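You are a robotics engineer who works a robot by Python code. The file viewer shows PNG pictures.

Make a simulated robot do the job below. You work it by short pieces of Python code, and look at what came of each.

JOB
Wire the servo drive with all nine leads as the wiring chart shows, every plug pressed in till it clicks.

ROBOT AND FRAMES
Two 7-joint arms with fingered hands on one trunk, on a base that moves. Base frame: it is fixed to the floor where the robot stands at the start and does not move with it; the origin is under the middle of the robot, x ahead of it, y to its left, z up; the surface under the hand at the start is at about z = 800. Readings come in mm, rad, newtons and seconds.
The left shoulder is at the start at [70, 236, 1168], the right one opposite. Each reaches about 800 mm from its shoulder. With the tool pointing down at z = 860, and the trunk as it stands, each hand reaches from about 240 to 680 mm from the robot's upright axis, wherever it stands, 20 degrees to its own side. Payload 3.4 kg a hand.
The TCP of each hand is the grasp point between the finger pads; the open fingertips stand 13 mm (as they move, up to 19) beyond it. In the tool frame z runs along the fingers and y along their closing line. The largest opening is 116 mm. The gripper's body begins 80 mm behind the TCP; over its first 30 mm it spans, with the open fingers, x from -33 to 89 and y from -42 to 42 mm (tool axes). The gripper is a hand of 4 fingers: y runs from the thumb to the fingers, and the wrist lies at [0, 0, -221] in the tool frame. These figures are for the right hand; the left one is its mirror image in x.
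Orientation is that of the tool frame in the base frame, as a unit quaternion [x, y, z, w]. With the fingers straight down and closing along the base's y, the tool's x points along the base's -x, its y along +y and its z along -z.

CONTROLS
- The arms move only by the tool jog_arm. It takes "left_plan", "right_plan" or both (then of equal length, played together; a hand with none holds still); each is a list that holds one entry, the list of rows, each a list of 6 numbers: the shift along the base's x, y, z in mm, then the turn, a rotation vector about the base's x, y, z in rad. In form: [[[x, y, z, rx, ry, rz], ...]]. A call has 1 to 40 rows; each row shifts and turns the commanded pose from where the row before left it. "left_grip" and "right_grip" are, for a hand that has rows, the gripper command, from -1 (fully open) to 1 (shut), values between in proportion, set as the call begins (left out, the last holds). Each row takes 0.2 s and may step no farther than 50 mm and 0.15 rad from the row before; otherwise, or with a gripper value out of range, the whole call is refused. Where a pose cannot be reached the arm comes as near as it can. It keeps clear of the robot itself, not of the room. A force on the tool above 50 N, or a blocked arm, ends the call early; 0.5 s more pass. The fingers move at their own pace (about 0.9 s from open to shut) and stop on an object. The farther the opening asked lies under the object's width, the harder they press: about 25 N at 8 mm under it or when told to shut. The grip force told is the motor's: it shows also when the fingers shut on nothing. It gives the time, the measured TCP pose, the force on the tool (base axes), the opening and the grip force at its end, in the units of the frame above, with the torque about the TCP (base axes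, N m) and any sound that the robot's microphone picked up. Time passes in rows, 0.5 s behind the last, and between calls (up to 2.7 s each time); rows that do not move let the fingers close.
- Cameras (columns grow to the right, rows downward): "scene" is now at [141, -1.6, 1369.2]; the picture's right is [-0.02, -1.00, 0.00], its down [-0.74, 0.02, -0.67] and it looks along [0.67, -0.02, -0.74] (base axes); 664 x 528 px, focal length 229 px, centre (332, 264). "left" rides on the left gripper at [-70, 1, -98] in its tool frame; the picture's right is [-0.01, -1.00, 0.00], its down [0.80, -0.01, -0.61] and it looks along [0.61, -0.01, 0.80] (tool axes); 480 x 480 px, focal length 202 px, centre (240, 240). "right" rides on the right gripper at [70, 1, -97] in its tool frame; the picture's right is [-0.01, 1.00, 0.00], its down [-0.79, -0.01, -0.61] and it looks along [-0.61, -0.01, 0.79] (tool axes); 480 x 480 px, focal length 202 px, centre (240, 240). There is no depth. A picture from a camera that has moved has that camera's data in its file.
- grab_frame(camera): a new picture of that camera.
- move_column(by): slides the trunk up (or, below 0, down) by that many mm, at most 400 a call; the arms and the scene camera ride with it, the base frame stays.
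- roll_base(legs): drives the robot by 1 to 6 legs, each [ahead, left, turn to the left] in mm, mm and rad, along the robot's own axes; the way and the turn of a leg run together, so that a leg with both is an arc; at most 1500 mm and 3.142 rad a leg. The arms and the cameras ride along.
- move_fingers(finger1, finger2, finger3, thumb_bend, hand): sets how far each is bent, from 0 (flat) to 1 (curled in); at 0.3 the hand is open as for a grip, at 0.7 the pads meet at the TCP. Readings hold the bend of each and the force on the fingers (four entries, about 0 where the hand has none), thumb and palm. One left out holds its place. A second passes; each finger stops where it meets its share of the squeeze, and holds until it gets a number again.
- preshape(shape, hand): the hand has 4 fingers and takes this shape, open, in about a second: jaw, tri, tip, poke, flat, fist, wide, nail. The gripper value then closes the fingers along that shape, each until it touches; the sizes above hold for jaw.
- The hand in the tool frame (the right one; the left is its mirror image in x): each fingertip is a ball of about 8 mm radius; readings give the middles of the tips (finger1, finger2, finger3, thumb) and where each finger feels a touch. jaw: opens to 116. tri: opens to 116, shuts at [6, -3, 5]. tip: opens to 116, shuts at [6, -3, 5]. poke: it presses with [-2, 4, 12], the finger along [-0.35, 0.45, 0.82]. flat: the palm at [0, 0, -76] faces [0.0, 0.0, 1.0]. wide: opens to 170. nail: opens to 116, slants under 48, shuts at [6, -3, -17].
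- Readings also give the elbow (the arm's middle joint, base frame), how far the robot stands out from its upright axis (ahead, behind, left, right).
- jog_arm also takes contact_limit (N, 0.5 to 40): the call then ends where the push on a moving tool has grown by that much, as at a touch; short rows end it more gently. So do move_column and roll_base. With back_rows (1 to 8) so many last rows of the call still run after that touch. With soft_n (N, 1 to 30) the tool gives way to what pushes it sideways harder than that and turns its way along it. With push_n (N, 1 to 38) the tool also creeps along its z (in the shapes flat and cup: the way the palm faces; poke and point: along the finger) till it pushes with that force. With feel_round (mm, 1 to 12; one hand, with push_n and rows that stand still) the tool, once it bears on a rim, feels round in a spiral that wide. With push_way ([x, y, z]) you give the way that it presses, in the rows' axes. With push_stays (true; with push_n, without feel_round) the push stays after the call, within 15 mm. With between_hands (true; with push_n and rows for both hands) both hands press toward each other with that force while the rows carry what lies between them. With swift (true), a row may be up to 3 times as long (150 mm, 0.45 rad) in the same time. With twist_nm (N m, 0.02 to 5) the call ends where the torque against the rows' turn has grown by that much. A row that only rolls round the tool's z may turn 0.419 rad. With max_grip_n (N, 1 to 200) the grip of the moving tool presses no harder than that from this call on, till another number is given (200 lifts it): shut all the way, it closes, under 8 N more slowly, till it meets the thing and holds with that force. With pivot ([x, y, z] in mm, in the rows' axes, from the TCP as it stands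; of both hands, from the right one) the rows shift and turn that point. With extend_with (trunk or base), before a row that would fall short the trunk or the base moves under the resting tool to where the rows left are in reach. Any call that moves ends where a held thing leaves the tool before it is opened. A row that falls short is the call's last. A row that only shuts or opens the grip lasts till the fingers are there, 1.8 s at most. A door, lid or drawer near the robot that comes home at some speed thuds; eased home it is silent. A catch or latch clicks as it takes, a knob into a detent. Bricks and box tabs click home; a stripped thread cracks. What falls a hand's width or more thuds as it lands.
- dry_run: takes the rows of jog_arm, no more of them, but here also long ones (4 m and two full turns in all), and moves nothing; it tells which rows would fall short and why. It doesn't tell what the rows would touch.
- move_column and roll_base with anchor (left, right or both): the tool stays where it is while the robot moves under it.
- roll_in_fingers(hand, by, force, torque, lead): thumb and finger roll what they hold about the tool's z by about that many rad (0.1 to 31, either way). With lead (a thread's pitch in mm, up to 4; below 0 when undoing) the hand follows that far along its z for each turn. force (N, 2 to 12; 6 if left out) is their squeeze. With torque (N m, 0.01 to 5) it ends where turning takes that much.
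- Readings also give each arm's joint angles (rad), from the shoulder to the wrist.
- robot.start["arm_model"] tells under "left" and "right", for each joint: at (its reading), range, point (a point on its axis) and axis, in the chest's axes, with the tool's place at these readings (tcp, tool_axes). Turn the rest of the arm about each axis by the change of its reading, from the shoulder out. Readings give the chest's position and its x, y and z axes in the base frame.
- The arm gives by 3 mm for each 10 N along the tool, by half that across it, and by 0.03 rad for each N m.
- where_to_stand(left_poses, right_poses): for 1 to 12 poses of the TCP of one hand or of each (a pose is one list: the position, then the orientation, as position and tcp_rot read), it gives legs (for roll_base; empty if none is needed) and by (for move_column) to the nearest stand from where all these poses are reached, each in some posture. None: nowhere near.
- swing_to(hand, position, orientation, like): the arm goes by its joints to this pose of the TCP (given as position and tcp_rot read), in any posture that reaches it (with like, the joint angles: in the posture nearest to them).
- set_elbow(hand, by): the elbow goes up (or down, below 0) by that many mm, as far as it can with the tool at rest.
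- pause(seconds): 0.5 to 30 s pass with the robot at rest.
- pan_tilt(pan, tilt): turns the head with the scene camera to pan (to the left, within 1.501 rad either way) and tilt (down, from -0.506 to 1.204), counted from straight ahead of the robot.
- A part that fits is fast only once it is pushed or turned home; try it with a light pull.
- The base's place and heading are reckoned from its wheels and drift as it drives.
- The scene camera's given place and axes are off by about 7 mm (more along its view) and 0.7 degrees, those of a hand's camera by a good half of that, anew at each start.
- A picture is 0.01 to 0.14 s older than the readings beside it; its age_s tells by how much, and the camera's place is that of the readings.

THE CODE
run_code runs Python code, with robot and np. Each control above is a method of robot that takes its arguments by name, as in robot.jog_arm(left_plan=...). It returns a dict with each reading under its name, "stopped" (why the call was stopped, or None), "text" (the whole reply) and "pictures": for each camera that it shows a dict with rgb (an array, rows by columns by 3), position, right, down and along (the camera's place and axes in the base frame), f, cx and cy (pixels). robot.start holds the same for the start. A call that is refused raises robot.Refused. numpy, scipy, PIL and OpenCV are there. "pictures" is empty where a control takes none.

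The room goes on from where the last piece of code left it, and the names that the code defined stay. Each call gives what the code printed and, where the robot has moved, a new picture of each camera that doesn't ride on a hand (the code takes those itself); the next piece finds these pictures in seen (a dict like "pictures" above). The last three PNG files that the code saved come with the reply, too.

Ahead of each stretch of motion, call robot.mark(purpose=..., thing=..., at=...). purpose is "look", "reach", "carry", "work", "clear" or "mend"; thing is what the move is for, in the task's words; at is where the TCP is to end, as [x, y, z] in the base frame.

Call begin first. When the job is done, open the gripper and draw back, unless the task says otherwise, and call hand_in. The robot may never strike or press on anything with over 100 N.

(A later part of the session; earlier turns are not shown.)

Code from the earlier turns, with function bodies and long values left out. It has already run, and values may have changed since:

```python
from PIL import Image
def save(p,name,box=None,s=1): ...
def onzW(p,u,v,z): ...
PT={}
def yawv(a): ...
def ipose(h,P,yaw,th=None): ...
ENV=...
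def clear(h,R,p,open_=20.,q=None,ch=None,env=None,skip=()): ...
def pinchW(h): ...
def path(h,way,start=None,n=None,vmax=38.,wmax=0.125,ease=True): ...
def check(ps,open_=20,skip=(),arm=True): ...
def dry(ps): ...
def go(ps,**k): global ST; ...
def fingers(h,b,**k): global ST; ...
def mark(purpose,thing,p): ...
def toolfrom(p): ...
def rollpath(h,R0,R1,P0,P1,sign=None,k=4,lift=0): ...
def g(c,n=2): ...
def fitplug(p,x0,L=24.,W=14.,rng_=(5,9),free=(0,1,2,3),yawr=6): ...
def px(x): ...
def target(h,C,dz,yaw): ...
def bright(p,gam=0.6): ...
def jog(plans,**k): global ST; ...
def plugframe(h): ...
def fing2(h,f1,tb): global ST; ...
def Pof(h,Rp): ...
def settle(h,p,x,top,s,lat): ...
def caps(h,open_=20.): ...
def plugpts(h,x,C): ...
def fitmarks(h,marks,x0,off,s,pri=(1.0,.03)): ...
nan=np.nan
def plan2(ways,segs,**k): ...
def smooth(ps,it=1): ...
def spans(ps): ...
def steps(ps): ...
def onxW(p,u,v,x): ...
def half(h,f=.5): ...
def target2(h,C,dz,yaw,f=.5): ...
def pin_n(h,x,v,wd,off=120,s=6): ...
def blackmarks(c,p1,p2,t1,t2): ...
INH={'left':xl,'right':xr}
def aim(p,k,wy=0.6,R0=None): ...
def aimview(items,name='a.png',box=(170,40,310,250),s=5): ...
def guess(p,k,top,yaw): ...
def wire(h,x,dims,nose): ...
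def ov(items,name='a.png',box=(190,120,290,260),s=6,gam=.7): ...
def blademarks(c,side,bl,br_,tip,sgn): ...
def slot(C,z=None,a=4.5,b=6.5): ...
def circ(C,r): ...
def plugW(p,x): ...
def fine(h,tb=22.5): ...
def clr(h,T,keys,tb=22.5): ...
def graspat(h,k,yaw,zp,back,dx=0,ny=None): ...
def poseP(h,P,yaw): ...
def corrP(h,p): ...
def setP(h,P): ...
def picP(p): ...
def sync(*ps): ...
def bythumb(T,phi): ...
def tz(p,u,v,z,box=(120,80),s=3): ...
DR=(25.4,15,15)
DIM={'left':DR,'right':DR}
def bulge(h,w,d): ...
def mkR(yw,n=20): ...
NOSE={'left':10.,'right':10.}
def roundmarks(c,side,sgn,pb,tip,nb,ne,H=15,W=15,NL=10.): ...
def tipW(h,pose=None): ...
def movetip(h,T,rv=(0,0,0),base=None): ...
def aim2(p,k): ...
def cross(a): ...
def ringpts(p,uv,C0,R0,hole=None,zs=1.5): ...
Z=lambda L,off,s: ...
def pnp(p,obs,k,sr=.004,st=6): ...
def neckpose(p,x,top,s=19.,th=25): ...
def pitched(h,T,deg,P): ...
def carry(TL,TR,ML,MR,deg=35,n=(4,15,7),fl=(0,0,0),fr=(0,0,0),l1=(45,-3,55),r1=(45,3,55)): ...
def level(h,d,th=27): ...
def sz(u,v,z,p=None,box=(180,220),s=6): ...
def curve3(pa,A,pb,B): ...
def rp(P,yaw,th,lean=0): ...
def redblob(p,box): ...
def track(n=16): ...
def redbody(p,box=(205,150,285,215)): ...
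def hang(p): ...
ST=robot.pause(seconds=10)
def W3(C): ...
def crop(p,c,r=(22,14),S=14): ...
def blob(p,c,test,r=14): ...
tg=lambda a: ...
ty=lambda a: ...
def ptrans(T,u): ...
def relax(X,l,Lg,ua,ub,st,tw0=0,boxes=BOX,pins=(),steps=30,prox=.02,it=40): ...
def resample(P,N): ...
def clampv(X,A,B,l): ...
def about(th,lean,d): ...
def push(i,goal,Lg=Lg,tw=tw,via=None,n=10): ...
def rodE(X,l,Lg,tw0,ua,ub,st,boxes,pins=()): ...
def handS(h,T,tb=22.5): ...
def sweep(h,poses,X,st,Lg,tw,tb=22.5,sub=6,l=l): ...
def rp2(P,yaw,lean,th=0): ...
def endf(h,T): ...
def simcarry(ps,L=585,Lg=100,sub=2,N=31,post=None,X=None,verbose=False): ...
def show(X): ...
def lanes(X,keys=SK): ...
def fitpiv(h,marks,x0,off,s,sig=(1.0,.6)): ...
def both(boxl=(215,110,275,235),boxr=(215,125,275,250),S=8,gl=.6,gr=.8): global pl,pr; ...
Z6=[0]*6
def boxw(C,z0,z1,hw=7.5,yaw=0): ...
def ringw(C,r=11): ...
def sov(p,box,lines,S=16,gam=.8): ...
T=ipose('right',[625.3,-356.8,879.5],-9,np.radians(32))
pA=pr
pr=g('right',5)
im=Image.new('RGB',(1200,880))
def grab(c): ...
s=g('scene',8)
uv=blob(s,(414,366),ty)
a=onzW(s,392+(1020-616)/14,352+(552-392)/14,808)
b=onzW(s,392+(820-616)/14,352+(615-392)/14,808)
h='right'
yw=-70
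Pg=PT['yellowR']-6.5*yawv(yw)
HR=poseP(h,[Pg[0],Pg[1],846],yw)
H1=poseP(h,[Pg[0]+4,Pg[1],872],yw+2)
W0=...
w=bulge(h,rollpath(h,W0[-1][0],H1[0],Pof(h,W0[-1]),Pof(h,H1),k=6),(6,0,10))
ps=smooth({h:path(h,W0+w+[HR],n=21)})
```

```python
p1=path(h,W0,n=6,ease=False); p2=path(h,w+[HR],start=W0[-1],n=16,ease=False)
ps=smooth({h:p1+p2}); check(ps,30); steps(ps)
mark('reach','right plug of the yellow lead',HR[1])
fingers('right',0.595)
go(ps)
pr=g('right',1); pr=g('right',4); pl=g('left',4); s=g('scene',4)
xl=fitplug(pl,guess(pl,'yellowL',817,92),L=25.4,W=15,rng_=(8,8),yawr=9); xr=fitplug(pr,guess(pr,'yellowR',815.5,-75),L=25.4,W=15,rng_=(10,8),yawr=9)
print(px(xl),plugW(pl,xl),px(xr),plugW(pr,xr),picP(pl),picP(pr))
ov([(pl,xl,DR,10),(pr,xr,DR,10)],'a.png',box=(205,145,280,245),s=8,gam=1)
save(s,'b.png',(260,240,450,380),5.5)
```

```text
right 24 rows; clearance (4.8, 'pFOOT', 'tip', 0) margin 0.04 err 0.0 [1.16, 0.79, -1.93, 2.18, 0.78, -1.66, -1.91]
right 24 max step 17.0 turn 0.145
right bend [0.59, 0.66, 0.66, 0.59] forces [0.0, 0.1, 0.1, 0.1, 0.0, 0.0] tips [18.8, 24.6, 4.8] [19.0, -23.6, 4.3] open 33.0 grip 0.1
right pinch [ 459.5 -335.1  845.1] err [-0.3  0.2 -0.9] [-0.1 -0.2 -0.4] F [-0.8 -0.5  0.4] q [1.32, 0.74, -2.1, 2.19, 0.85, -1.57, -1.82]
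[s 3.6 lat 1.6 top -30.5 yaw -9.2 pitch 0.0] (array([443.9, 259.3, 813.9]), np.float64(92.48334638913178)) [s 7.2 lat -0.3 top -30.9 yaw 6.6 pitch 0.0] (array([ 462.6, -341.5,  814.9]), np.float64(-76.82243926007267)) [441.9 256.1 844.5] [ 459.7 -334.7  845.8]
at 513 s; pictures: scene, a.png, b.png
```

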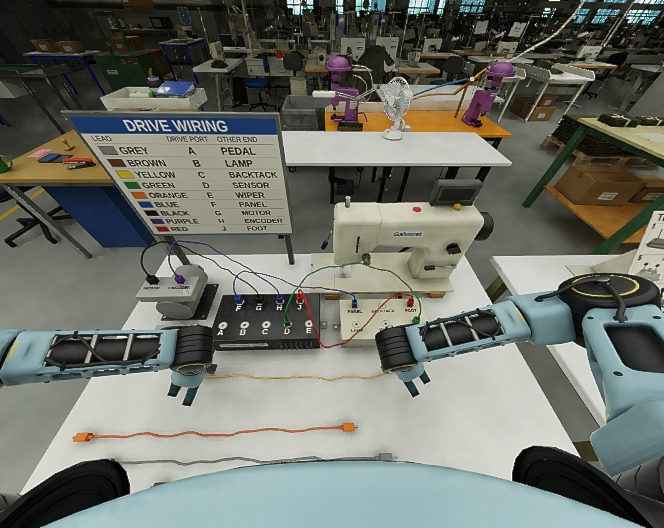

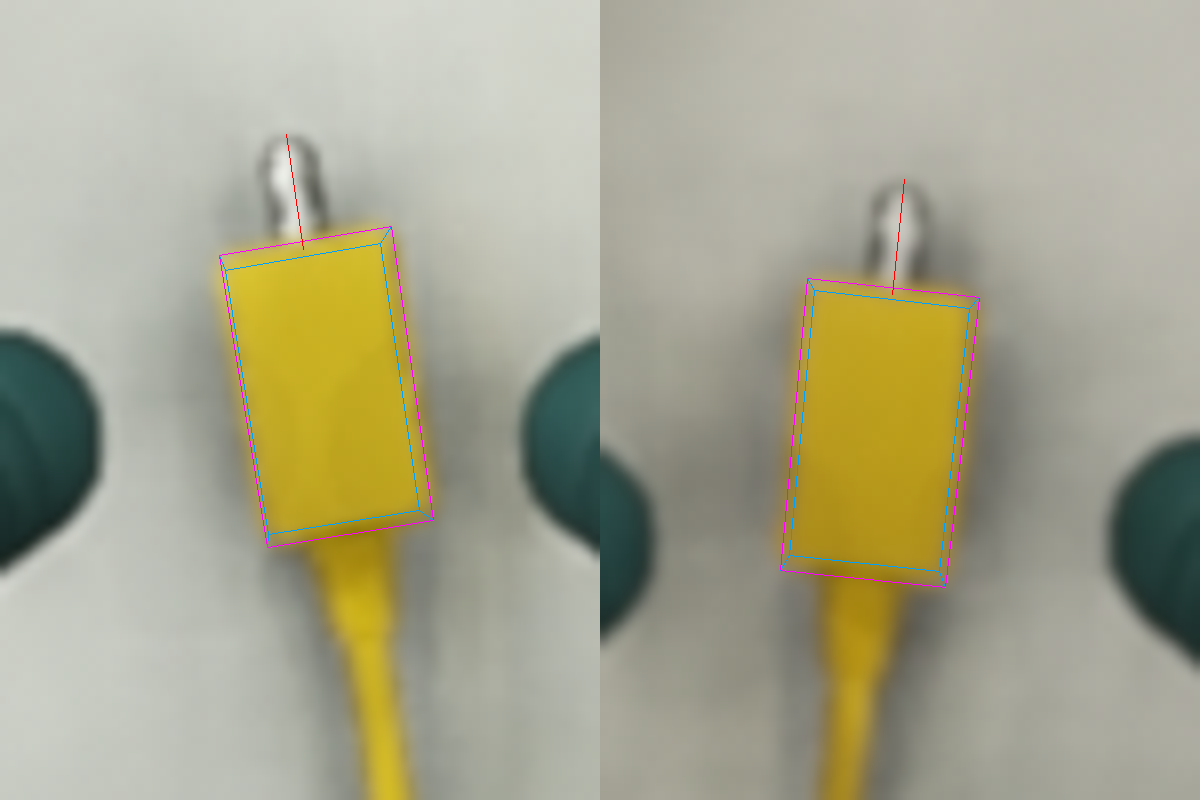

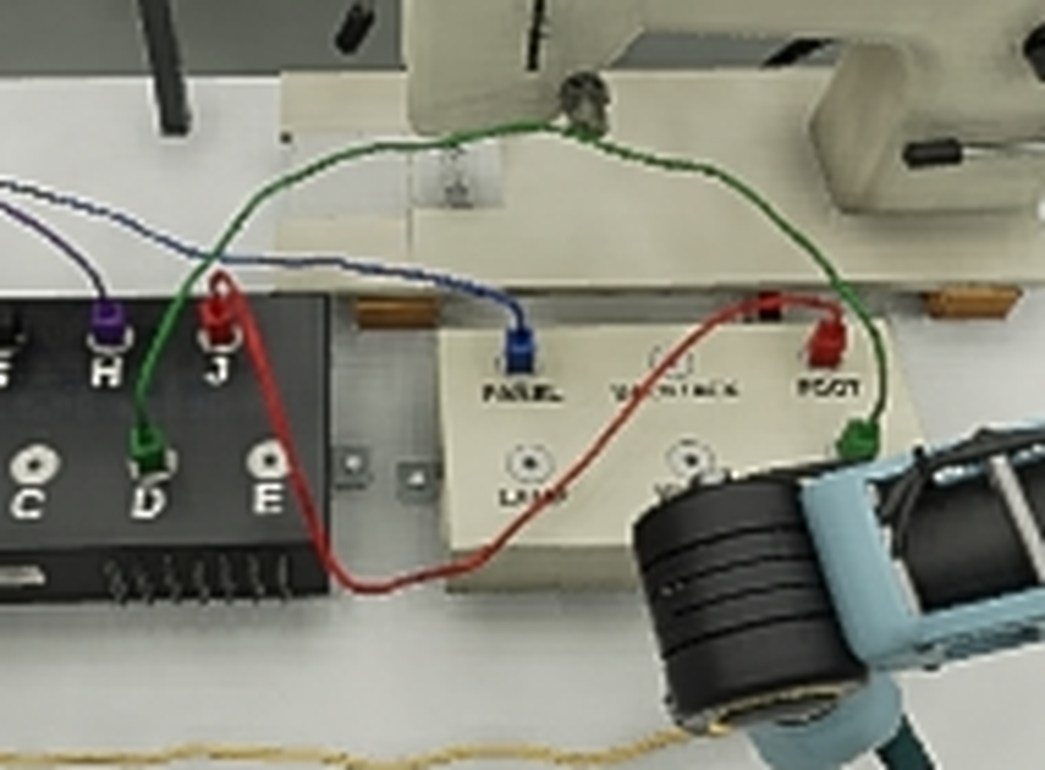

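```python
xl=fitplug(pl,guess(pl,'yellowL',816,92.5),L=25.4,W=15,rng_=(8,8),free=(0,1,3)); xr=fitplug(pr,guess(pr,'yellowR',815.3,-76.8),L=25.4,W=15,rng_=(6,6),free=(0,1,3))
sync(pl,pr)
def gpose(p,x,z,yw,s=6.5):
    h=p['cam']; C,y0=plugW(p,x); P=C-s*yawv(y0); P[2]=z; return poseP(h,P+pinchW(h)-picP(p),yw)
TL=gpose(pl,xl,813.0,85); TR=gpose(pr,xr,812.2,-72)
print(Pof('left',TL),Pof('right',TR),clr('left',TL,['drive','ped']),clr('right',TR,['mach']))
ps={'left':path('left',[TL],n=4),'right':path('right',[TR],n=4)}
mark('reach','both plugs of the yellow lead',TL[1])
go(ps)
pl=g('left',1); pl=g('left',3); pr=g('right',3)
xl=fitplug(pl,np.array([6.5,0,3.2,np.radians(-7),0]),L=25.4,W=15,rng_=(3,3)); xr=fitplug(pr,np.array([6.5,0,3,np.radians(5),0]),L=25.4,W=15,rng_=(3,3)); print(px(xl),px(xr),picP(pl),picP(pr),ST['left_finger forces'],ST['right_finger forces'])
ov([(pl,xl,DR,10),(pr,xr,DR,10)],'a.png',box=(195,130,290,300),s=5.5,gam=1) if False else ov([(pl,xl,DR,10),(pr,xr,DR,10)],'a.png',box=(195,130,290,300),s=5,gam=1)
```

```text
[444.3 253.3 813.4] [ 461.1 -335.4  812. ] [(8.1, 'drive', 'sprox'), (64.4, 'ped', 'tip')] [(7.0, 'mach', 'sprox')]
left pinch [443.8 253.5 814.9] err [-0.6  0.2  1.6] [-0.1 -0.1 -0.3] F [ 0.  -0.1 -0.1] q [1.28, 1.09, -2.14, 2.14, 0.76, -1.4, -1.89]
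right pinch [ 460.  -335.9  812.9] err [-1.1 -0.5  0.8] [-0.3 -0.   0.1] F [ 0.   0.  -0.8] q [1.25, 0.69, -2.12, 2.08, 0.81, -1.52, -1.8]
[s 7.2 lat -0.9 top 1.1 yaw -7.5 pitch 0.0] [s 6.9 lat 0.2 top 2.8 yaw 5.4 pitch 0.0] [444.  252.3 815.4] [ 460.4 -334.9  812.7] [0.0, 0.1, 0.0, 0.1, 0.1, 0.1] [0.0, 0.0, 0.0, 0.1, 0.1, 0.0]
at 515 s; pictures: scene, a.png
```

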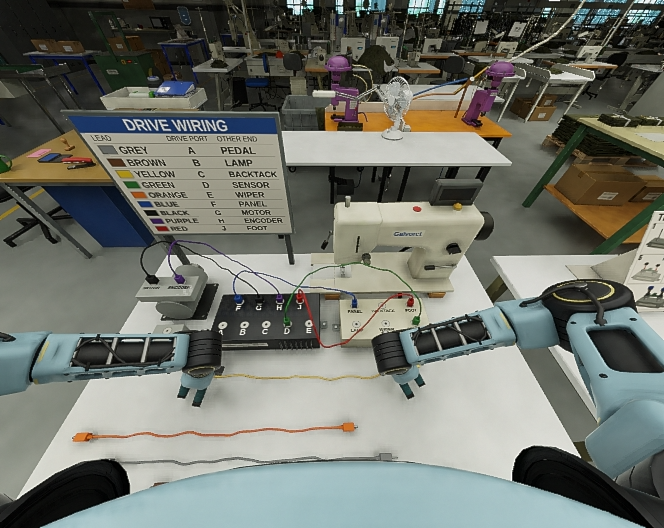

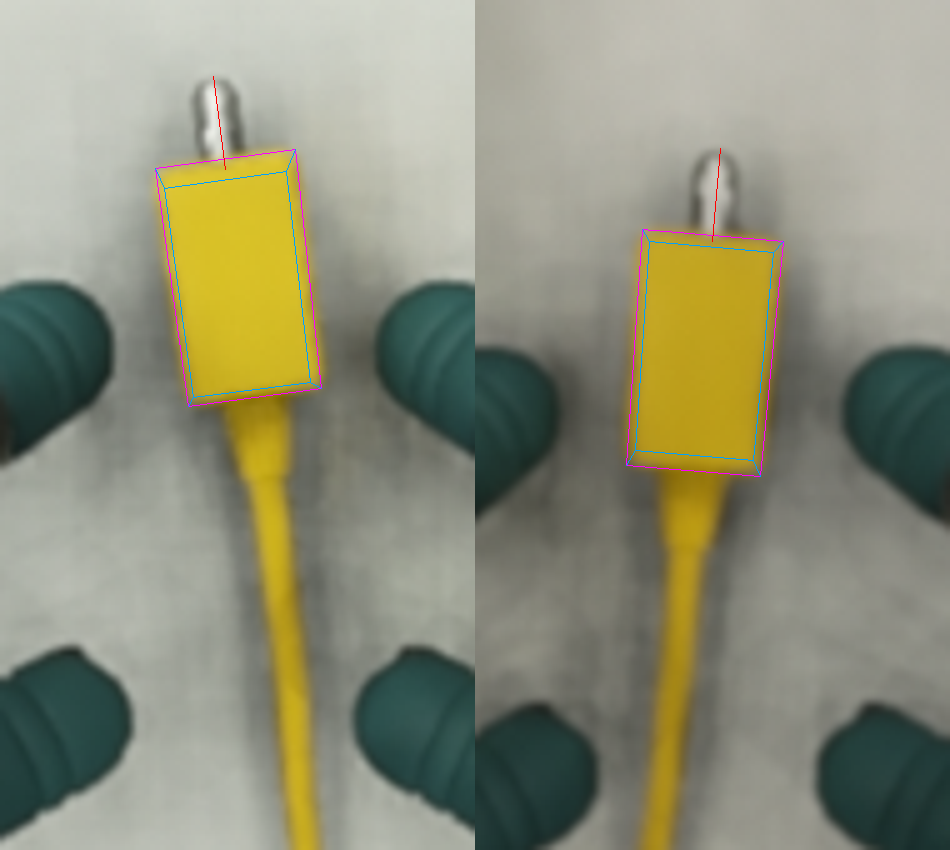

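```python
sync(pl,pr)
jog({'left':[[0,0,-2.2,0,0,0]],'right':[[0,0,-0.8,0,0,0]]})
fing2('left',0.685,0.675); fing2('right',0.69,0.677)
print(ST['left_finger forces'],ST['right_finger forces'],ST.get('left_touch'),ST.get('right_touch'))
pl=g('left',1); pl=g('left',3); pr=g('right',3)
xl=fitplug(pl,np.array([7,-1,3.2,-.03,0]),L=25.4,W=15,rng_=(2,3),yawr=6); xr=fitplug(pr,np.array([7,1,3.2,0,0]),L=25.4,W=15,rng_=(2,3)); print(px(xl),px(xr),picP(pl),picP(pr))
ov([(pl,xl,DR,10),(pr,xr,DR,10)],'a.png',box=(195,130,290,245),s=6,gam=1)
```

```text
left pinch [444.2 251.5 810.7] F [ 0.5 -0.6 -0.2] mean [0. 0. 0.] M [-0.02, 0.02, 0.01] fing 0.1 0.1
right pinch [ 461.9 -336.   812. ] F [ 0.4 -0.1  0. ] mean [0. 0. 0.] M [-0.01, -0.03, 0.02] fing 0.1 0.0
left bend [0.65, 0.66, 0.66, 0.66] forces [7.3, 0.1, 0.1, 0.1, 6.6, 0.0] tips [-19.2, 15.2, 5.5] [-19.0, -13.4, 4.2] F [-0.  -0.2  0.2]
right bend [0.65, 0.66, 0.66, 0.66] forces [8.4, 0.1, 0.1, 0.1, 6.7, 0.0] tips [19.0, 15.2, 6.9] [18.1, -12.1, 4.4] F [-0.3 -0.2  0.4]
[7.7, 0.0, 0.1, 0.1, 7.1, 0.1] [8.4, 0.1, 0.1, 0.1, 6.7, 0.0] [[-18.7, 10.2, 6.6], None, None, [-18.3, -5.3, 3.6]] [[17.9, 10.3, 7.9], None, None, [17.5, -6.3, 4.7]]
[s 6.7 lat -2.5 top 4.9 yaw -1.6 pitch 0.0] [s 5.8 lat 1.4 top 5.3 yaw -2.4 pitch 0.0] [443.6 253.1 811.4] [ 460.8 -337.1  813.4]
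at 518 s; pictures: scene, a.png
```

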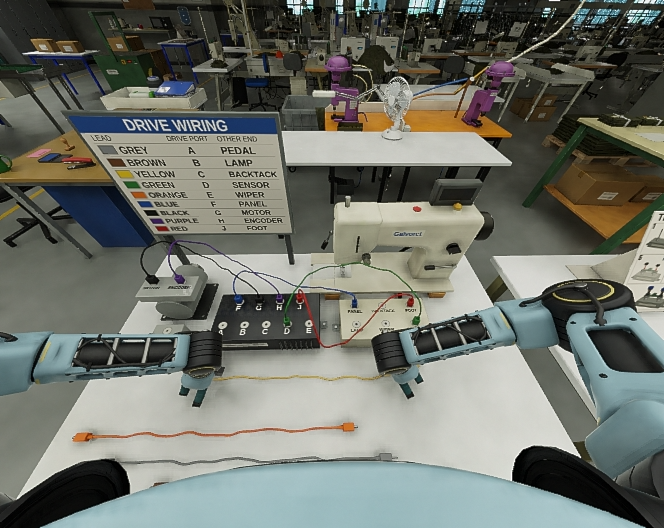

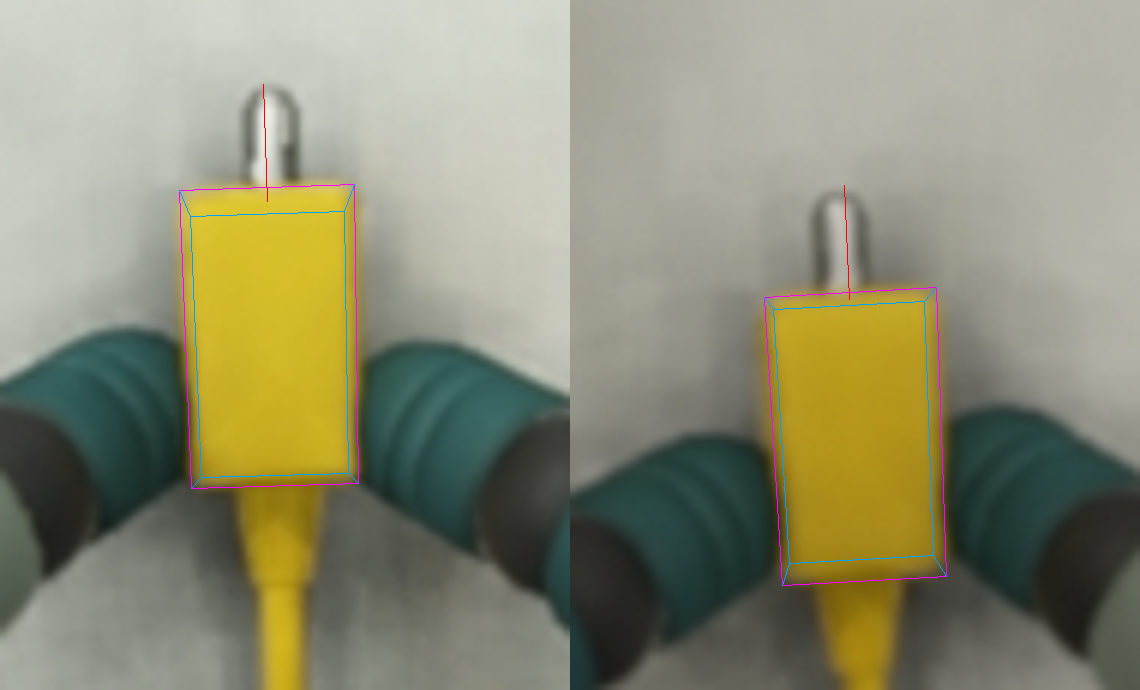

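```python
INH['left']=np.array([6.7,-2.3,4.5,-.02,0,0]); INH['right']=np.array([5.8,1.4,4.5,-.04,0,0]); NOSE['left']=NOSE['right']=10.
G0={h:INH[h].copy() for h in INH}
s=g('scene',6)
gpx=Z([(143,420),(150,365),(180,300),(215,255),(260,197),(320,167),(380,148),(450,143),(520,128),(575,132),(640,158),(705,170),(765,210),(820,258),(865,312),(884,365),(878,420)],(260,240),5.5)
gz=[905,935,958,966,968,965,962,958,955,955,958,962,966,966,955,932,900]
GR=np.array([onzW(s,u,v,z) for (u,v),z in zip(gpx,gz)]); print(GR.round().astype(int).tolist(),resample(GR,50)[1]); GRs=resample(GR,100)[0]
rpx=Z([(218,290),(222,273),(240,300),(265,385),(290,460),(320,540),(345,580),(370,590),(420,577),(475,565),(520,525),(570,475),(625,412),(680,350),(730,313),(780,299),(830,308)],(260,240),5.5)
rz=[908,935,953,955,943,918,895,885,882,882,888,895,903,915,925,925,908]
RD=np.array([onzW(s,u,v,z) for (u,v),z in zip(rpx,rz)]); print(RD.round().astype(int).tolist(),resample(RD,50)[1]); RDs=resample(RD,100)[0]
TL=target('left',PT['C']+[1,-2.3,0.8],10+8,5); TR=target('right',PT['BACKTACK']+[0,-1.5,0],10+8,-6)
print(Pof('left',TL),Pof('right',TR))
ps=carry(TL,TR,(622,228,1072),(612,-292,1066),deg=54,n=(4,16,12),l1=(-6,-8,62),r1=(-6,8,62),fl=(-22,0,22),fr=(-22,0,22)); check(ps,15); steps(ps)
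print([round(np.linalg.norm(Pof('left',a)-Pof('right',b))) for a,b in zip(ps['left'],ps['right'])])
def hc(h,T,XX): C,rad=handS(h,T,14); return round((np.linalg.norm(XX[:,None]-C[None],axis=2)-rad).min())
for h in ps: print(h,'green',[hc(h,T,GRs) for T in ps[h][16:]],'red',[hc(h,T,RDs) for T in ps[h][16:]],[clear(h,T[0],T[1],15) for T in ps[h][1::4]])
Xh,Xe,hist,st=simcarry(ps,L=590); print('mid',[H[15].round().astype(int).tolist() for H in hist[::2]],'\n held',show(Xh),'\n free',show(Xe),'\n',lanes(Xe,['E','LAMP','WIPER','B','A']))
for XX in (RDs,GRs): print([round(np.linalg.norm(resample(H,100)[0][:,None]-XX[None],axis=2).min()) for H in hist])
r=dry(ps)
```

```text
[[567, 9, 905], [580, 4, 935], [602, -12, 958], [623, -28, 966], [657, -48, 968], [679, -78, 965], [694, -109, 962], [701, -147, 958], [714, -186, 955], [710, -216, 955], [689, -248, 958], [677, -279, 962], [647, -304, 966], [617, -324, 966], [592, -343, 955], [577, -355, 932], [564, -358, 900]] 566.2629001909024
[[642, -23, 908], [634, -28, 935], [605, -40, 953], [557, -54, 955], [525, -66, 943], [498, -79, 918], [489, -90, 895], [488, -102, 885], [495, -126, 882], [500, -152, 882], [517, -174, 888], [539, -200, 895], [569, -231, 903], [597, -261, 915], [612, -288, 925], [621, -315, 925], [626, -348, 908]] 535.8150119547043
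[559.7  69.2 907.4] [ 621.2 -273.8  895.4]
left 34 rows; clearance (6.6, 'table', 'tip', 0) margin 0.03 err 0.0 [0.79, 0.92, -1.76, 2.28, -0.48, -1.52, 0.22]
right 34 rows; clearance (5.5, 'mach', 'spare', 0) margin 0.24 err 0.0 [0.89, 0.89, -1.73, 2.1, -0.37, -1.34, 0.3]
left 34 max step 31.7 turn 0.110
right 34 max step 21.9 turn 0.127
[588, 586, 583, 579, 573, 569, 565, 562, 559, 556, 552, 549, 546, 543, 539, 536, 533, 530, 527, 523, 512, 486, 454, 426, 401, 381, 366, 355, 350, 349, 349, 349, 349, 349]
left green [195, 202, 211, 222, 225, 207, 182, 158, 134, 113, 95, 80, 67, 57, 49, 40, 34, 32] red [223, 228, 235, 245, 246, 230, 206, 182, 160, 139, 120, 104, 90, 80, 70, 58, 53, 52] [(8.1, 'drive', 'spare'), (41.7, 'drive', 'spare'), (85.8, 'drive', 'tip'), (112.5, 'motbox', 'tip'), (121.0, 'motbox', 'tip'), (139.5, 'pENC', 'tip'), (123.8, 'pG', 'tip'), (65.8, 'pD', 'tip'), (17.4, 'pD', 'fing')]
right green [78, 81, 84, 89, 92, 89, 82, 74, 64, 53, 42, 31, 23, 21, 20, 6, 1, 3] red [113, 115, 119, 125, 129, 127, 120, 111, 100, 88, 75, 60, 45, 29, 10, -4, 7, 5] [(6.0, 'mach', 'spare'), (45.7, 'mach', 'tip'), (77.8, 'pSENSOR', 'tip'), (109.3, 'pSENSOR', 'tip'), (102.2, 'arm', 'spare'), (72.7, 'head', 'spare'), (70.2, 'lever', 'spare'), (61.4, 'knob', 'spare'), (18.9, 'mach', 'cam')]
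mid [[451, -44, 802], [453, -42, 802], [454, -42, 802], [450, -41, 810], [454, -39, 838], [464, -37, 867], [479, -36, 896], [498, -34, 924], [520, -33, 950], [552, -32, 980], [580, -33, 998], [581, -40, 991], [584, -46, 979], [596, -49, 966], [612, -51, 952], [628, -54, 943], [643, -58, 941]] 
 held [[585, 69, 956], [663, 63, 957], [721, 23, 918], [738, -52, 900], [722, -128, 921], [685, -193, 953], [638, -256, 946]] 
 free [[589, 62, 953], [663, 43, 936], [712, 5, 885], [737, -65, 857], [730, -142, 879], [699, -200, 926], [645, -255, 941]] 
 E hand 59 plug 118; LAMP hand 83 plug 105; WIPER hand 56 plug 60; B hand 27 plug 63; A hand 65 plug 123
[88, 89, 88, 88, 88, 81, 69, 57, 45, 34, 24, 15, 9, 5, 4, 6, 9, 15, 26, 42, 44, 41, 37, 31, 24, 18, 11, 4, 3, 3, 8, 15, 18, 18]
[136, 129, 122, 117, 113, 108, 103, 100, 99, 98, 97, 96, 86, 78, 71, 64, 59, 54, 50, 48, 46, 43, 40, 32, 22, 12, 1, 10, 18, 24, 29, 30, 30, 29]
every row is in reach
left fingertips at the last pose, as now bent (base frame): [[818.0, 98.0, 908.0], [812.0, 91.0, 952.0], [816.0, 133.0, 953.0], [818.0, 125.0, 911.0]]
right fingertips at the last pose, as now bent (base frame): [[823.0, -224.0, 894.0], [817.0, -218.0, 939.0], [807.0, -258.0, 937.0], [812.0, -249.0, 895.0]]
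at 518 s; pictures: scene
```

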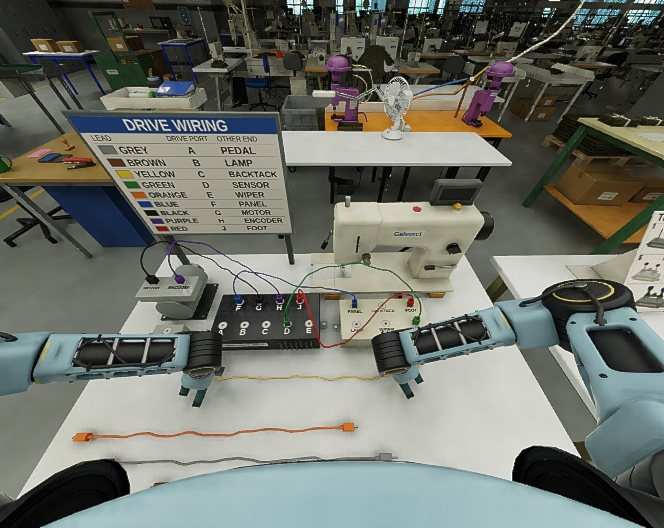

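```python
TRh=target('right',PT['BACKTACK']+[8,-1.5,0],10+72,-6); TRh=pitched('right',TRh,6,Pof('right',TRh))
ps=carry(TL,TRh,(622,232,1078),(615,-294,1076),deg=54,n=(4,17,11),l1=(-8,-8,66),r1=(-8,8,66),fl=(-48,0,50),fr=(-48,0,50)); check(ps,15); steps(ps)
for h in ps: print(h,'green',[hc(h,T,GRs) for T in ps[h][20:]],'red',[hc(h,T,RDs) for T in ps[h][20:]],[clear(h,T[0],T[1],15) for T in ps[h][1::4]])
Xh,Xe,hist,st=simcarry(ps,L=590); print('mid',[H[15].round().astype(int).tolist() for H in hist[::2]],'\n held',show(Xh),'\n free',show(Xe))
for XX in (RDs,GRs): print([round(np.linalg.norm(resample(H,100)[0][:,None]-XX[None],axis=2).min()) for H in hist])
r=dry(ps)
```

```text
left 34 rows; clearance (6.8, 'table', 'tip', 0) margin 0.03 err 0.1 [0.81, 0.92, -1.78, 2.28, -0.47, -1.52, 0.23]
right 34 rows; clearance (5.5, 'mach', 'spare', 0) margin 0.19 err 0.0 [1.18, 0.95, -1.77, 2.26, 0.0, -1.38, 0.2]
left 34 max step 35.0 turn 0.103
right 34 max step 21.2 turn 0.118
left green [233, 232, 211, 183, 156, 130, 108, 89, 74, 61, 51, 41, 34, 32] red [255, 253, 234, 207, 181, 157, 134, 114, 97, 84, 74, 59, 53, 52] [(8.3, 'drive', 'spare'), (52.4, 'drive', 'spare'), (114.9, 'drive', 'spare'), (152.9, 'motbox', 'tip'), (145.9, 'motbox', 'tip'), (130.0, 'pENC', 'tip'), (133.2, 'pG', 'tip'), (72.2, 'pD', 'tip'), (17.4, 'pD', 'fing')]
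right green [104, 103, 100, 94, 88, 79, 71, 61, 51, 40, 28, 19, 16, 17] red [140, 141, 138, 133, 126, 118, 109, 99, 88, 76, 62, 46, 33, 29] [(6.2, 'mach', 'spare'), (56.3, 'mach', 'tip'), (109.0, 'pSENSOR', 'tip'), (144.0, 'pSENSOR', 'tip'), (118.3, 'arm', 'spare'), (69.3, 'head', 'spare'), (68.9, 'head', 'spare'), (61.8, 'knob', 'tip'), (59.1, 'knob', 'spare')]
mid [[451, -44, 802], [453, -42, 802], [453, -42, 802], [448, -41, 823], [448, -39, 857], [453, -37, 890], [462, -36, 921], [476, -35, 950], [494, -33, 973], [526, -32, 1002], [560, -31, 1021], [568, -38, 1019], [565, -48, 1005], [573, -56, 992], [586, -60, 978], [600, -63, 967], [615, -68, 961]] 
 held [[583, 71, 958], [660, 67, 963], [712, 20, 927], [713, -59, 922], [692, -123, 967], [668, -182, 1016], [643, -255, 1011]] 
 free [[588, 65, 954], [663, 48, 942], [713, 5, 895], [732, -70, 881], [724, -141, 918], [703, -195, 975], [657, -252, 1001]]
[88, 89, 88, 88, 86, 76, 64, 54, 44, 37, 34, 33, 34, 35, 37, 40, 43, 48, 53, 57, 66, 67, 64, 58, 50, 44, 37, 30, 23, 17, 15, 16, 20, 24]
[135, 128, 121, 117, 115, 114, 115, 119, 123, 120, 114, 110, 106, 103, 100, 97, 94, 90, 84, 79, 76, 73, 70, 66, 58, 48, 37, 25, 16, 9, 4, 3, 4, 7]
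every row is in reach
left fingertips at the last pose, as now bent (base frame): [[817.0, 97.0, 908.0], [812.0, 91.0, 952.0], [816.0, 133.0, 953.0], [818.0, 124.0, 910.0]]
right fingertips at the last pose, as now bent (base frame): [[830.0, -225.0, 958.0], [830.0, -220.0, 1003.0], [819.0, -260.0, 1002.0], [820.0, -250.0, 960.0]]
at 518 s; pictures: scene
```

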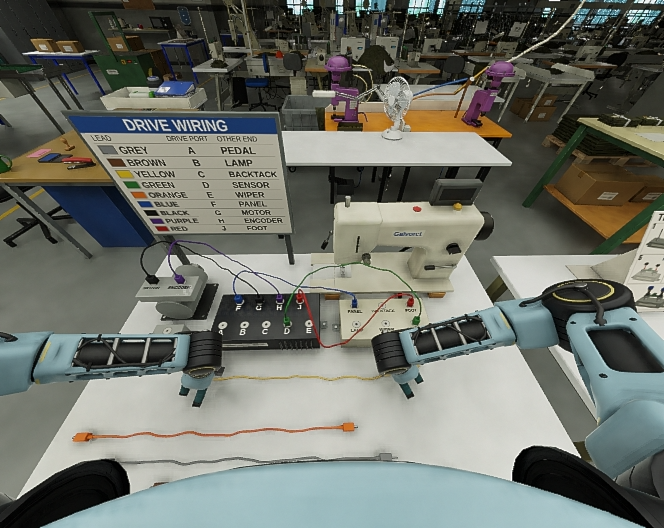

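```python
mark('carry','yellow lead to port C and BACKTACK',TL[1])
go(ps)
pl=g('left',1); pl=g('left',4); pr=g('right',4); s=g('scene',4)
print(ST['left_finger forces'],ST['right_finger forces'])
save(s,'a.png',(200,210,460,370),4.3)
save(bright(pl,.7),'b.png',(90,60,400,300),3.6); save(bright(pr,.8),'c.png',(60,0,440,300),3)
```

```text
left pinch [558.8  69.7 908.9] err [-0.8  0.7  1.5] [-0.3  0.1 -0.2] F [0.3 0.1 0.3] q [1.22, 0.81, -2.19, 2.3, -0.32, -1.63, 0.47]
right pinch [ 628.  -274.1  959. ] err [-1.3 -0.3 -0.4] [-0.1 -0.3 -0.1] F [-0.2 -0.6 -0.5] q [1.25, 0.94, -1.85, 2.28, 0.0, -1.4, 0.24]
[6.2, 0.0, 0.0, 0.0, 6.2, 0.1] [5.5, 0.1, 0.1, 0.0, 5.5, 0.0]
at 526 s; pictures: scene, a.png, b.png, c.png
```

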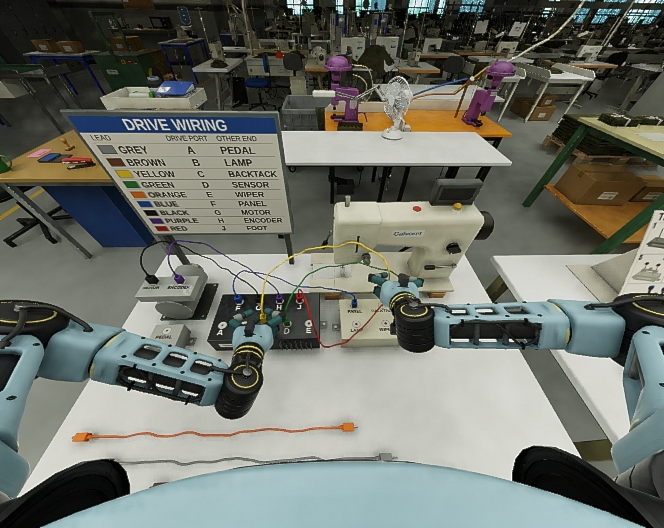

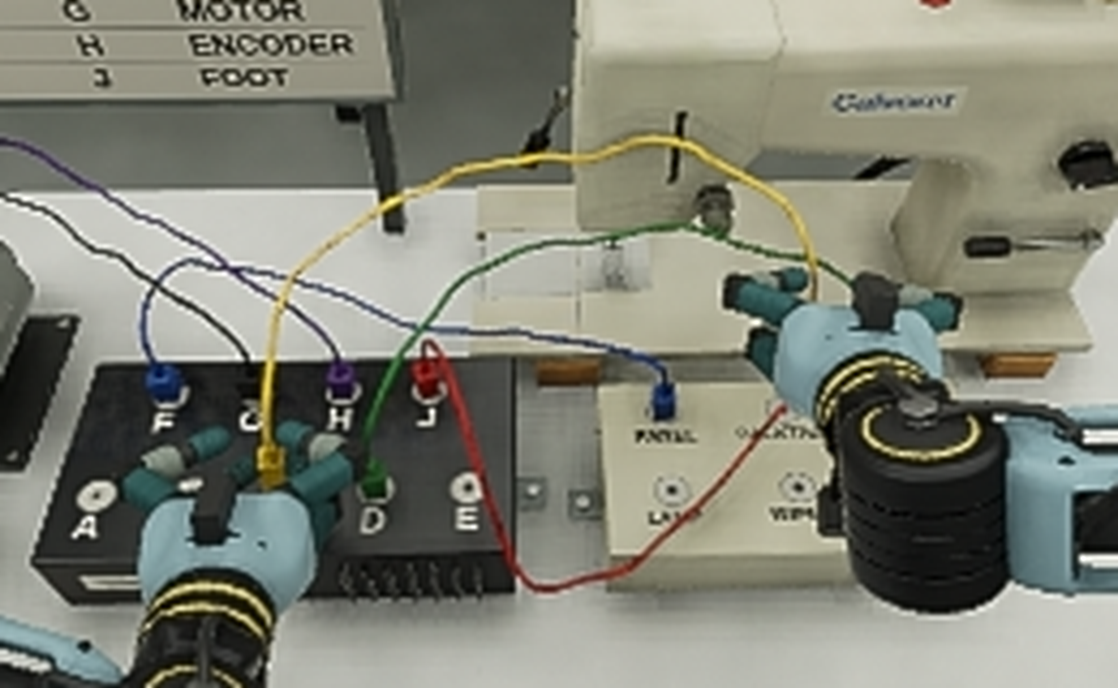

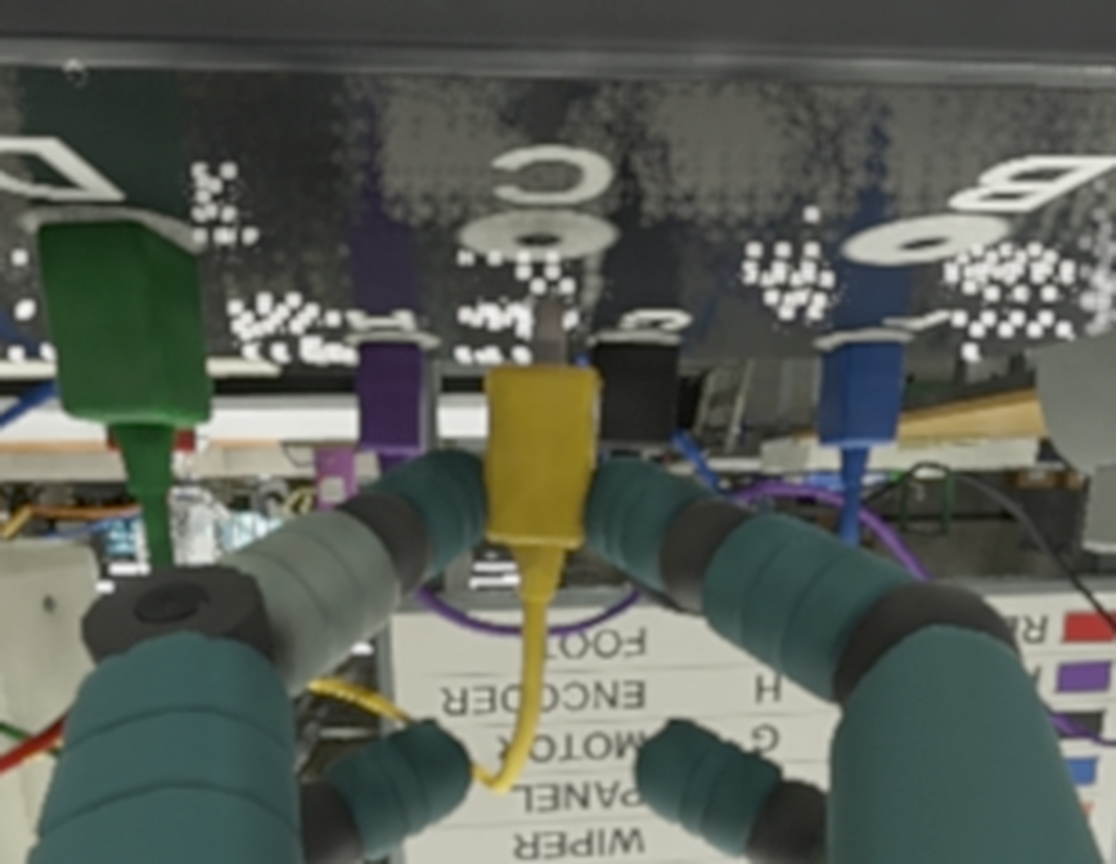

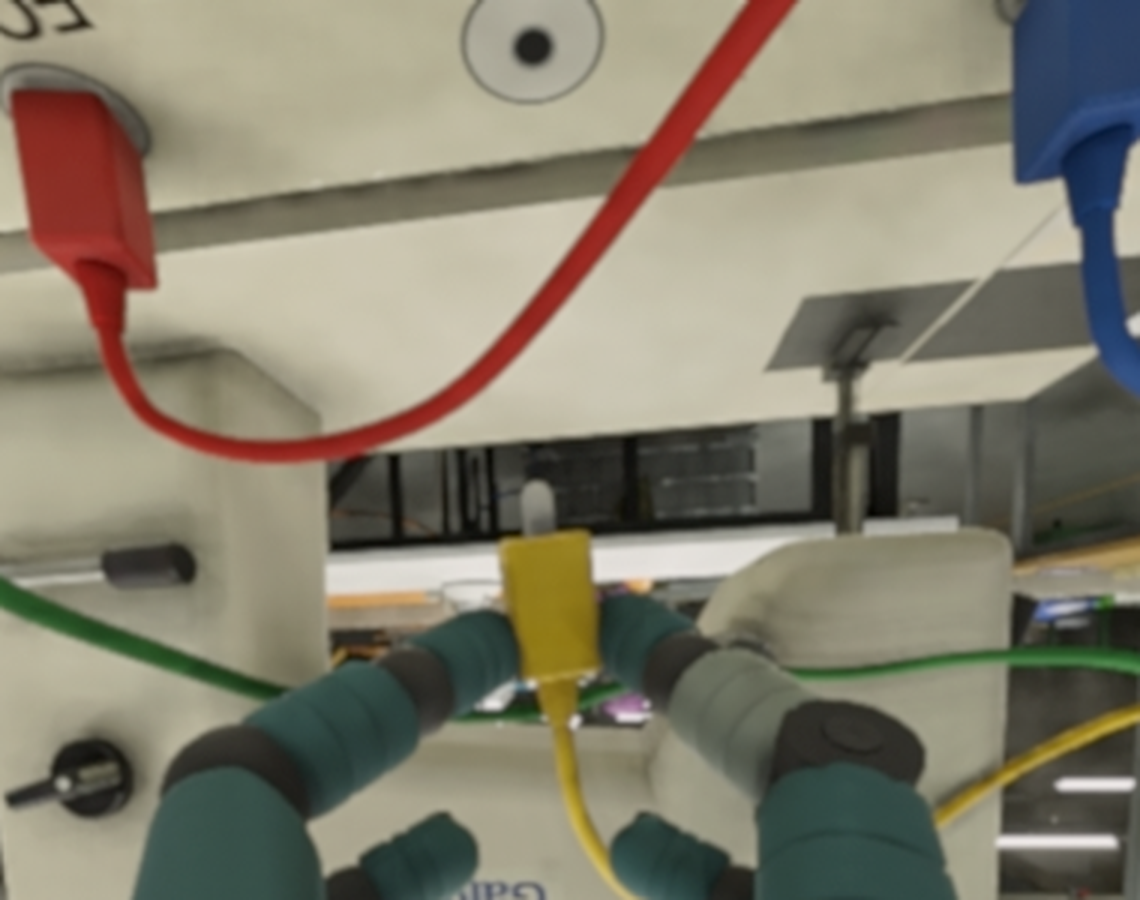

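```python
B=Z([(775,0),(715,80),(655,165),(600,235),(545,305),(490,365),(440,405),(390,430),(330,447),(270,451),(210,445),(160,422),(125,385),(108,330)],(60,0),3)
c=curve3(s,rpx[11:16]+[tuple(np.mean(rpx[12:14],0)),tuple(np.mean(rpx[13:15],0))],pr,B)
sync(pl,pr)
print('BACKTACK by plane',onzW(pr,60+533/3,47/3,859),'FOOT',PT['FOOT'])
both(boxl=(213,112,273,232),boxr=(213,145,273,265),S=9,gl=.7,gr=.9)
rl=aim2(pl,'C')
```

```text
[ 693.8 -256.6  578.9] 363.3
[ 576.9 -234.4  887.4] 84.6
[ 602.6 -264.2  904.8] 0.3
[ 616.  -290.1  918.5] 0.1
[ 622.  -316.8  921.8] 0.1
[ 589.5 -249.2  896.4] 0.6
[ 608.2 -276.6  913.3] 0.1
BACKTACK by plane [ 625.8 -273.6  859. ] FOOT [ 624.8 -356.5  859. ]
left pinch [560.7  68.4 906.9] tip [563.9  66.3 877.5]
right pinch [ 626.7 -276.   958. ] tip [ 627.1 -274.8  929.4]
left C ring [561.7  66.2 869.2] r 10.88 by size [562.4  66.3 869. ] map [561.8  69.6 869.2] 
   tip [563.9  66.3 877.5] lean [-0.1 -0.2] pinch [560.7  68.4 906.9] cam [446.3  56.  905.4]
at 526 s; pictures: a.png
```

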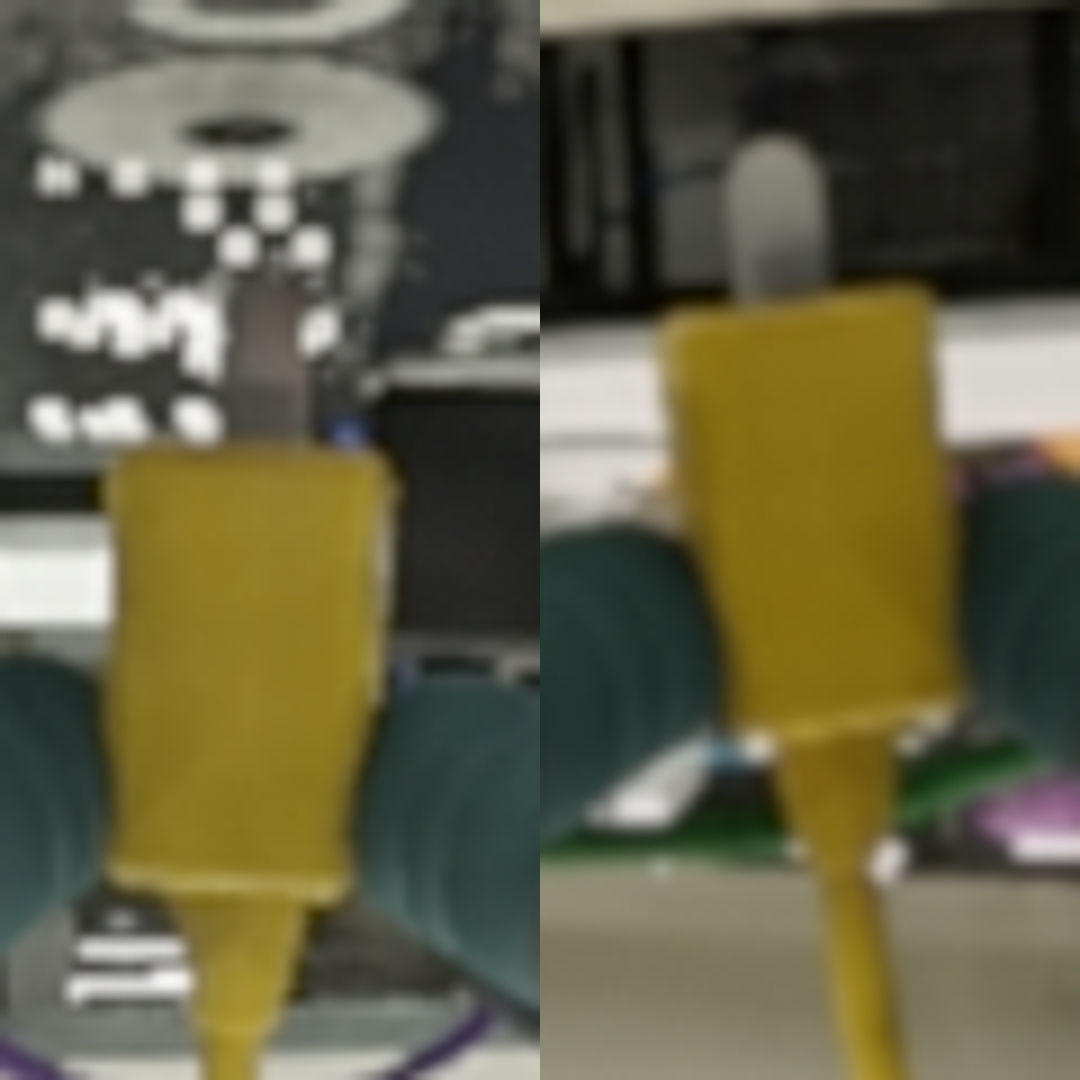

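```python
ml=roundmarks([(103,448),(392,452),(356,897),(106,888)],None,1,267,(270,nan),238,229)
mr=roundmarks([(118,315),(398,283),(432,708),(186,745)],None,1,243,(234,132),297,312)
xl=fitpiv('left',ml,G0['left'],(213,112),9); xr=fitpiv('right',mr,G0['right'],(213,145),9)
INH['left']=xl; INH['right']=xr
ov([(pl,xl,DR,10),(pr,xr,DR,10)],'a.png',box=(213,130,273,245),s=9)
for p in (pl,pr):
    T=toolfrom(p); print(tipW(p['cam'],T),np.degrees((T[0]@plugframe(p['cam'])[0][:,0])[:2]))
C=pnp(pl,dict(zip('CB',[(213+240/9,112+130/9),(90+926/3.6,60+241/3.6)])),'C')
```

```text
left [s 6.0 lat -2.7 top 6.8 yaw 2.8 pitch -16.8] roll 2.8 res [1.1, -0.6, -0.4, 0.7, -0.3, 0.3, 0.3, -0.5, -0.8, 0.0, -0.3, 0.0, -0.0, 0.0, 0.4, 0.0]
right [s 6.0 lat 2.3 top 5.1 yaw -6.4 pitch -4.0] roll -3.2 res [1.3, 0.1, -1.2, -0.0, -0.4, 0.4, 0.1, -0.1, 0.4, 0.0, -0.4, -0.3, 0.3, 0.0, 0.0, 0.0]
[554.6  67.1 877.1] [-16.9   2.1]
[ 624.7 -275.7  929. ] [-10.   -3.8]
left shift [ 2.7 -3.  -0.9] [-0.1 -0.   0. ] sd [1.1 0.6 0.6] res [-0.  -0.4  0.1  0.4] -> C [564.5  66.6 868.3] offset [10.  -0.5 -8.8]
at 526 s; pictures: a.png
```

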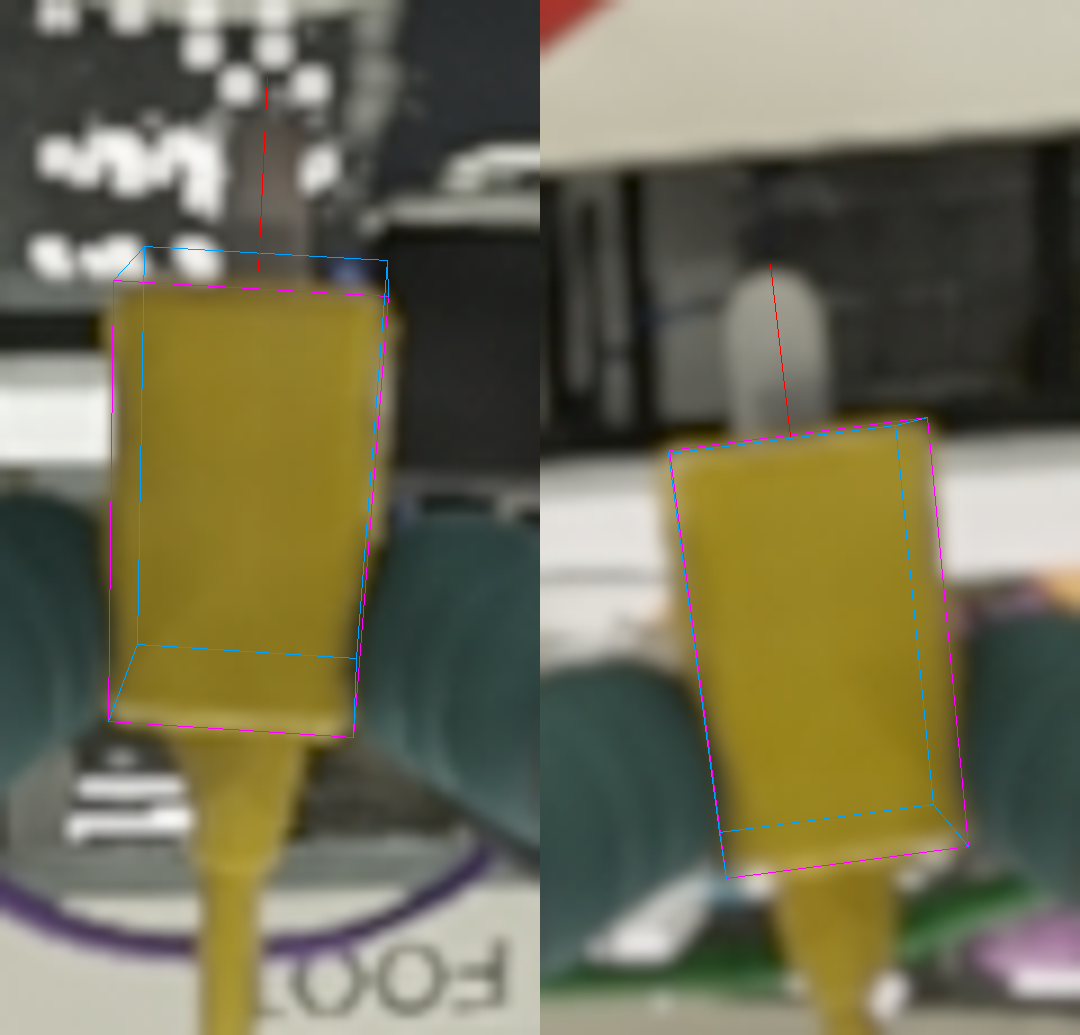

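```python
a=pl['rgb'].astype(float)
for v in range(138,148): print(v,a[v,238:249].mean(1).round().astype(int),(a[v,238:249,0]-a[v,238:249,2]).round().astype(int))
ml=roundmarks([(105,448),(388,452),(nan,897),(nan,888)],None,1,267,(270,275),238,229)
xl=fitpiv('left',ml,G0['left'],(213,112),9); INH['left']=xl
T=toolfrom(pl); print(tipW('left',T),np.degrees((T[0]@plugframe('left')[0][:,0])[:2]))
def plugw(p):
    h=p['cam']; Rt,t=toolfrom(p); L,Wd,H=DIM[h]; W3=lambda C: plugpts(h,INH[h],C)@Rt.T+t
    return [W3([(s_*L/2,a_,b_) for a_,b_ in ((Wd/2,0),(Wd/2,-H),(-Wd/2,-H),(-Wd/2,0),(Wd/2,0))]) for s_ in (1,-1)]+[W3([(-L/2,0,-H/2),(-L/2-10,0,-H/2)])]
s=g('scene',20)
sov(s,(240,297,300,340),plugw(pl)+ringw(PT['C'])+boxw(PT['D'],870,895.2),S=18,gam=.6).save('a.png')
```

```text
138 [176 194 177 102  36  33  37 101 175 194 176] [6 7 6 5 5 4 4 6 7 7 7]
139 [195 211 196 116  42  52  60 121 194 211 196] [7 8 7 5 4 4 5 6 8 8 8]
140 [178 197 179 106  55  81  89 124 178 195 180] [7 8 7 6 4 5 5 6 7 7 8]
141 [108 117 106  63  47  64  70  92 110 118 110] [6 7 6 5 5 5 5 6 6 6 6]
142 [66 44 38 36 45 58 48 47 44 62 73] [6 6 6 6 5 6 7 6 5 5 5]
143 [75 49 39 42 45 50 42 33 44 73 78] [6 6 6 8 7 8 8 7 6 5 4]
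144 [67 44 44 46 47 46 44 39 40 50 53] [ 7  7  8  9 10 11 11 11  9  6  4]
145 [60 40 46 48 50 48 48 44 42 43 55] [ 6  7  9 11 12 12 13 13 11  8  6]
146 [ 55  42  49  51  53  52  51  48  58  90 123] [ 6  8 10 12 13 13 14 14 12  9  6]
147 [ 60  43  51  53  55  55  54  52  87 149 189] [ 7  8 10 12 14 16 16 15 12 10  7]
left [s 6.3 lat -2.9 top 4.9 yaw 2.9 pitch -6.1] roll 5.4 res [1.3, -0.7, -0.9, 0.3, 0.0, 0.7, 0.0, -0.2, -0.6, 0.0, -0.1, -0.2, -0.0, 0.0, 0.4, 0.0]
[560.8  67.8 877.3] [-6.5  3.3]
at 526 s; pictures: a.png
```

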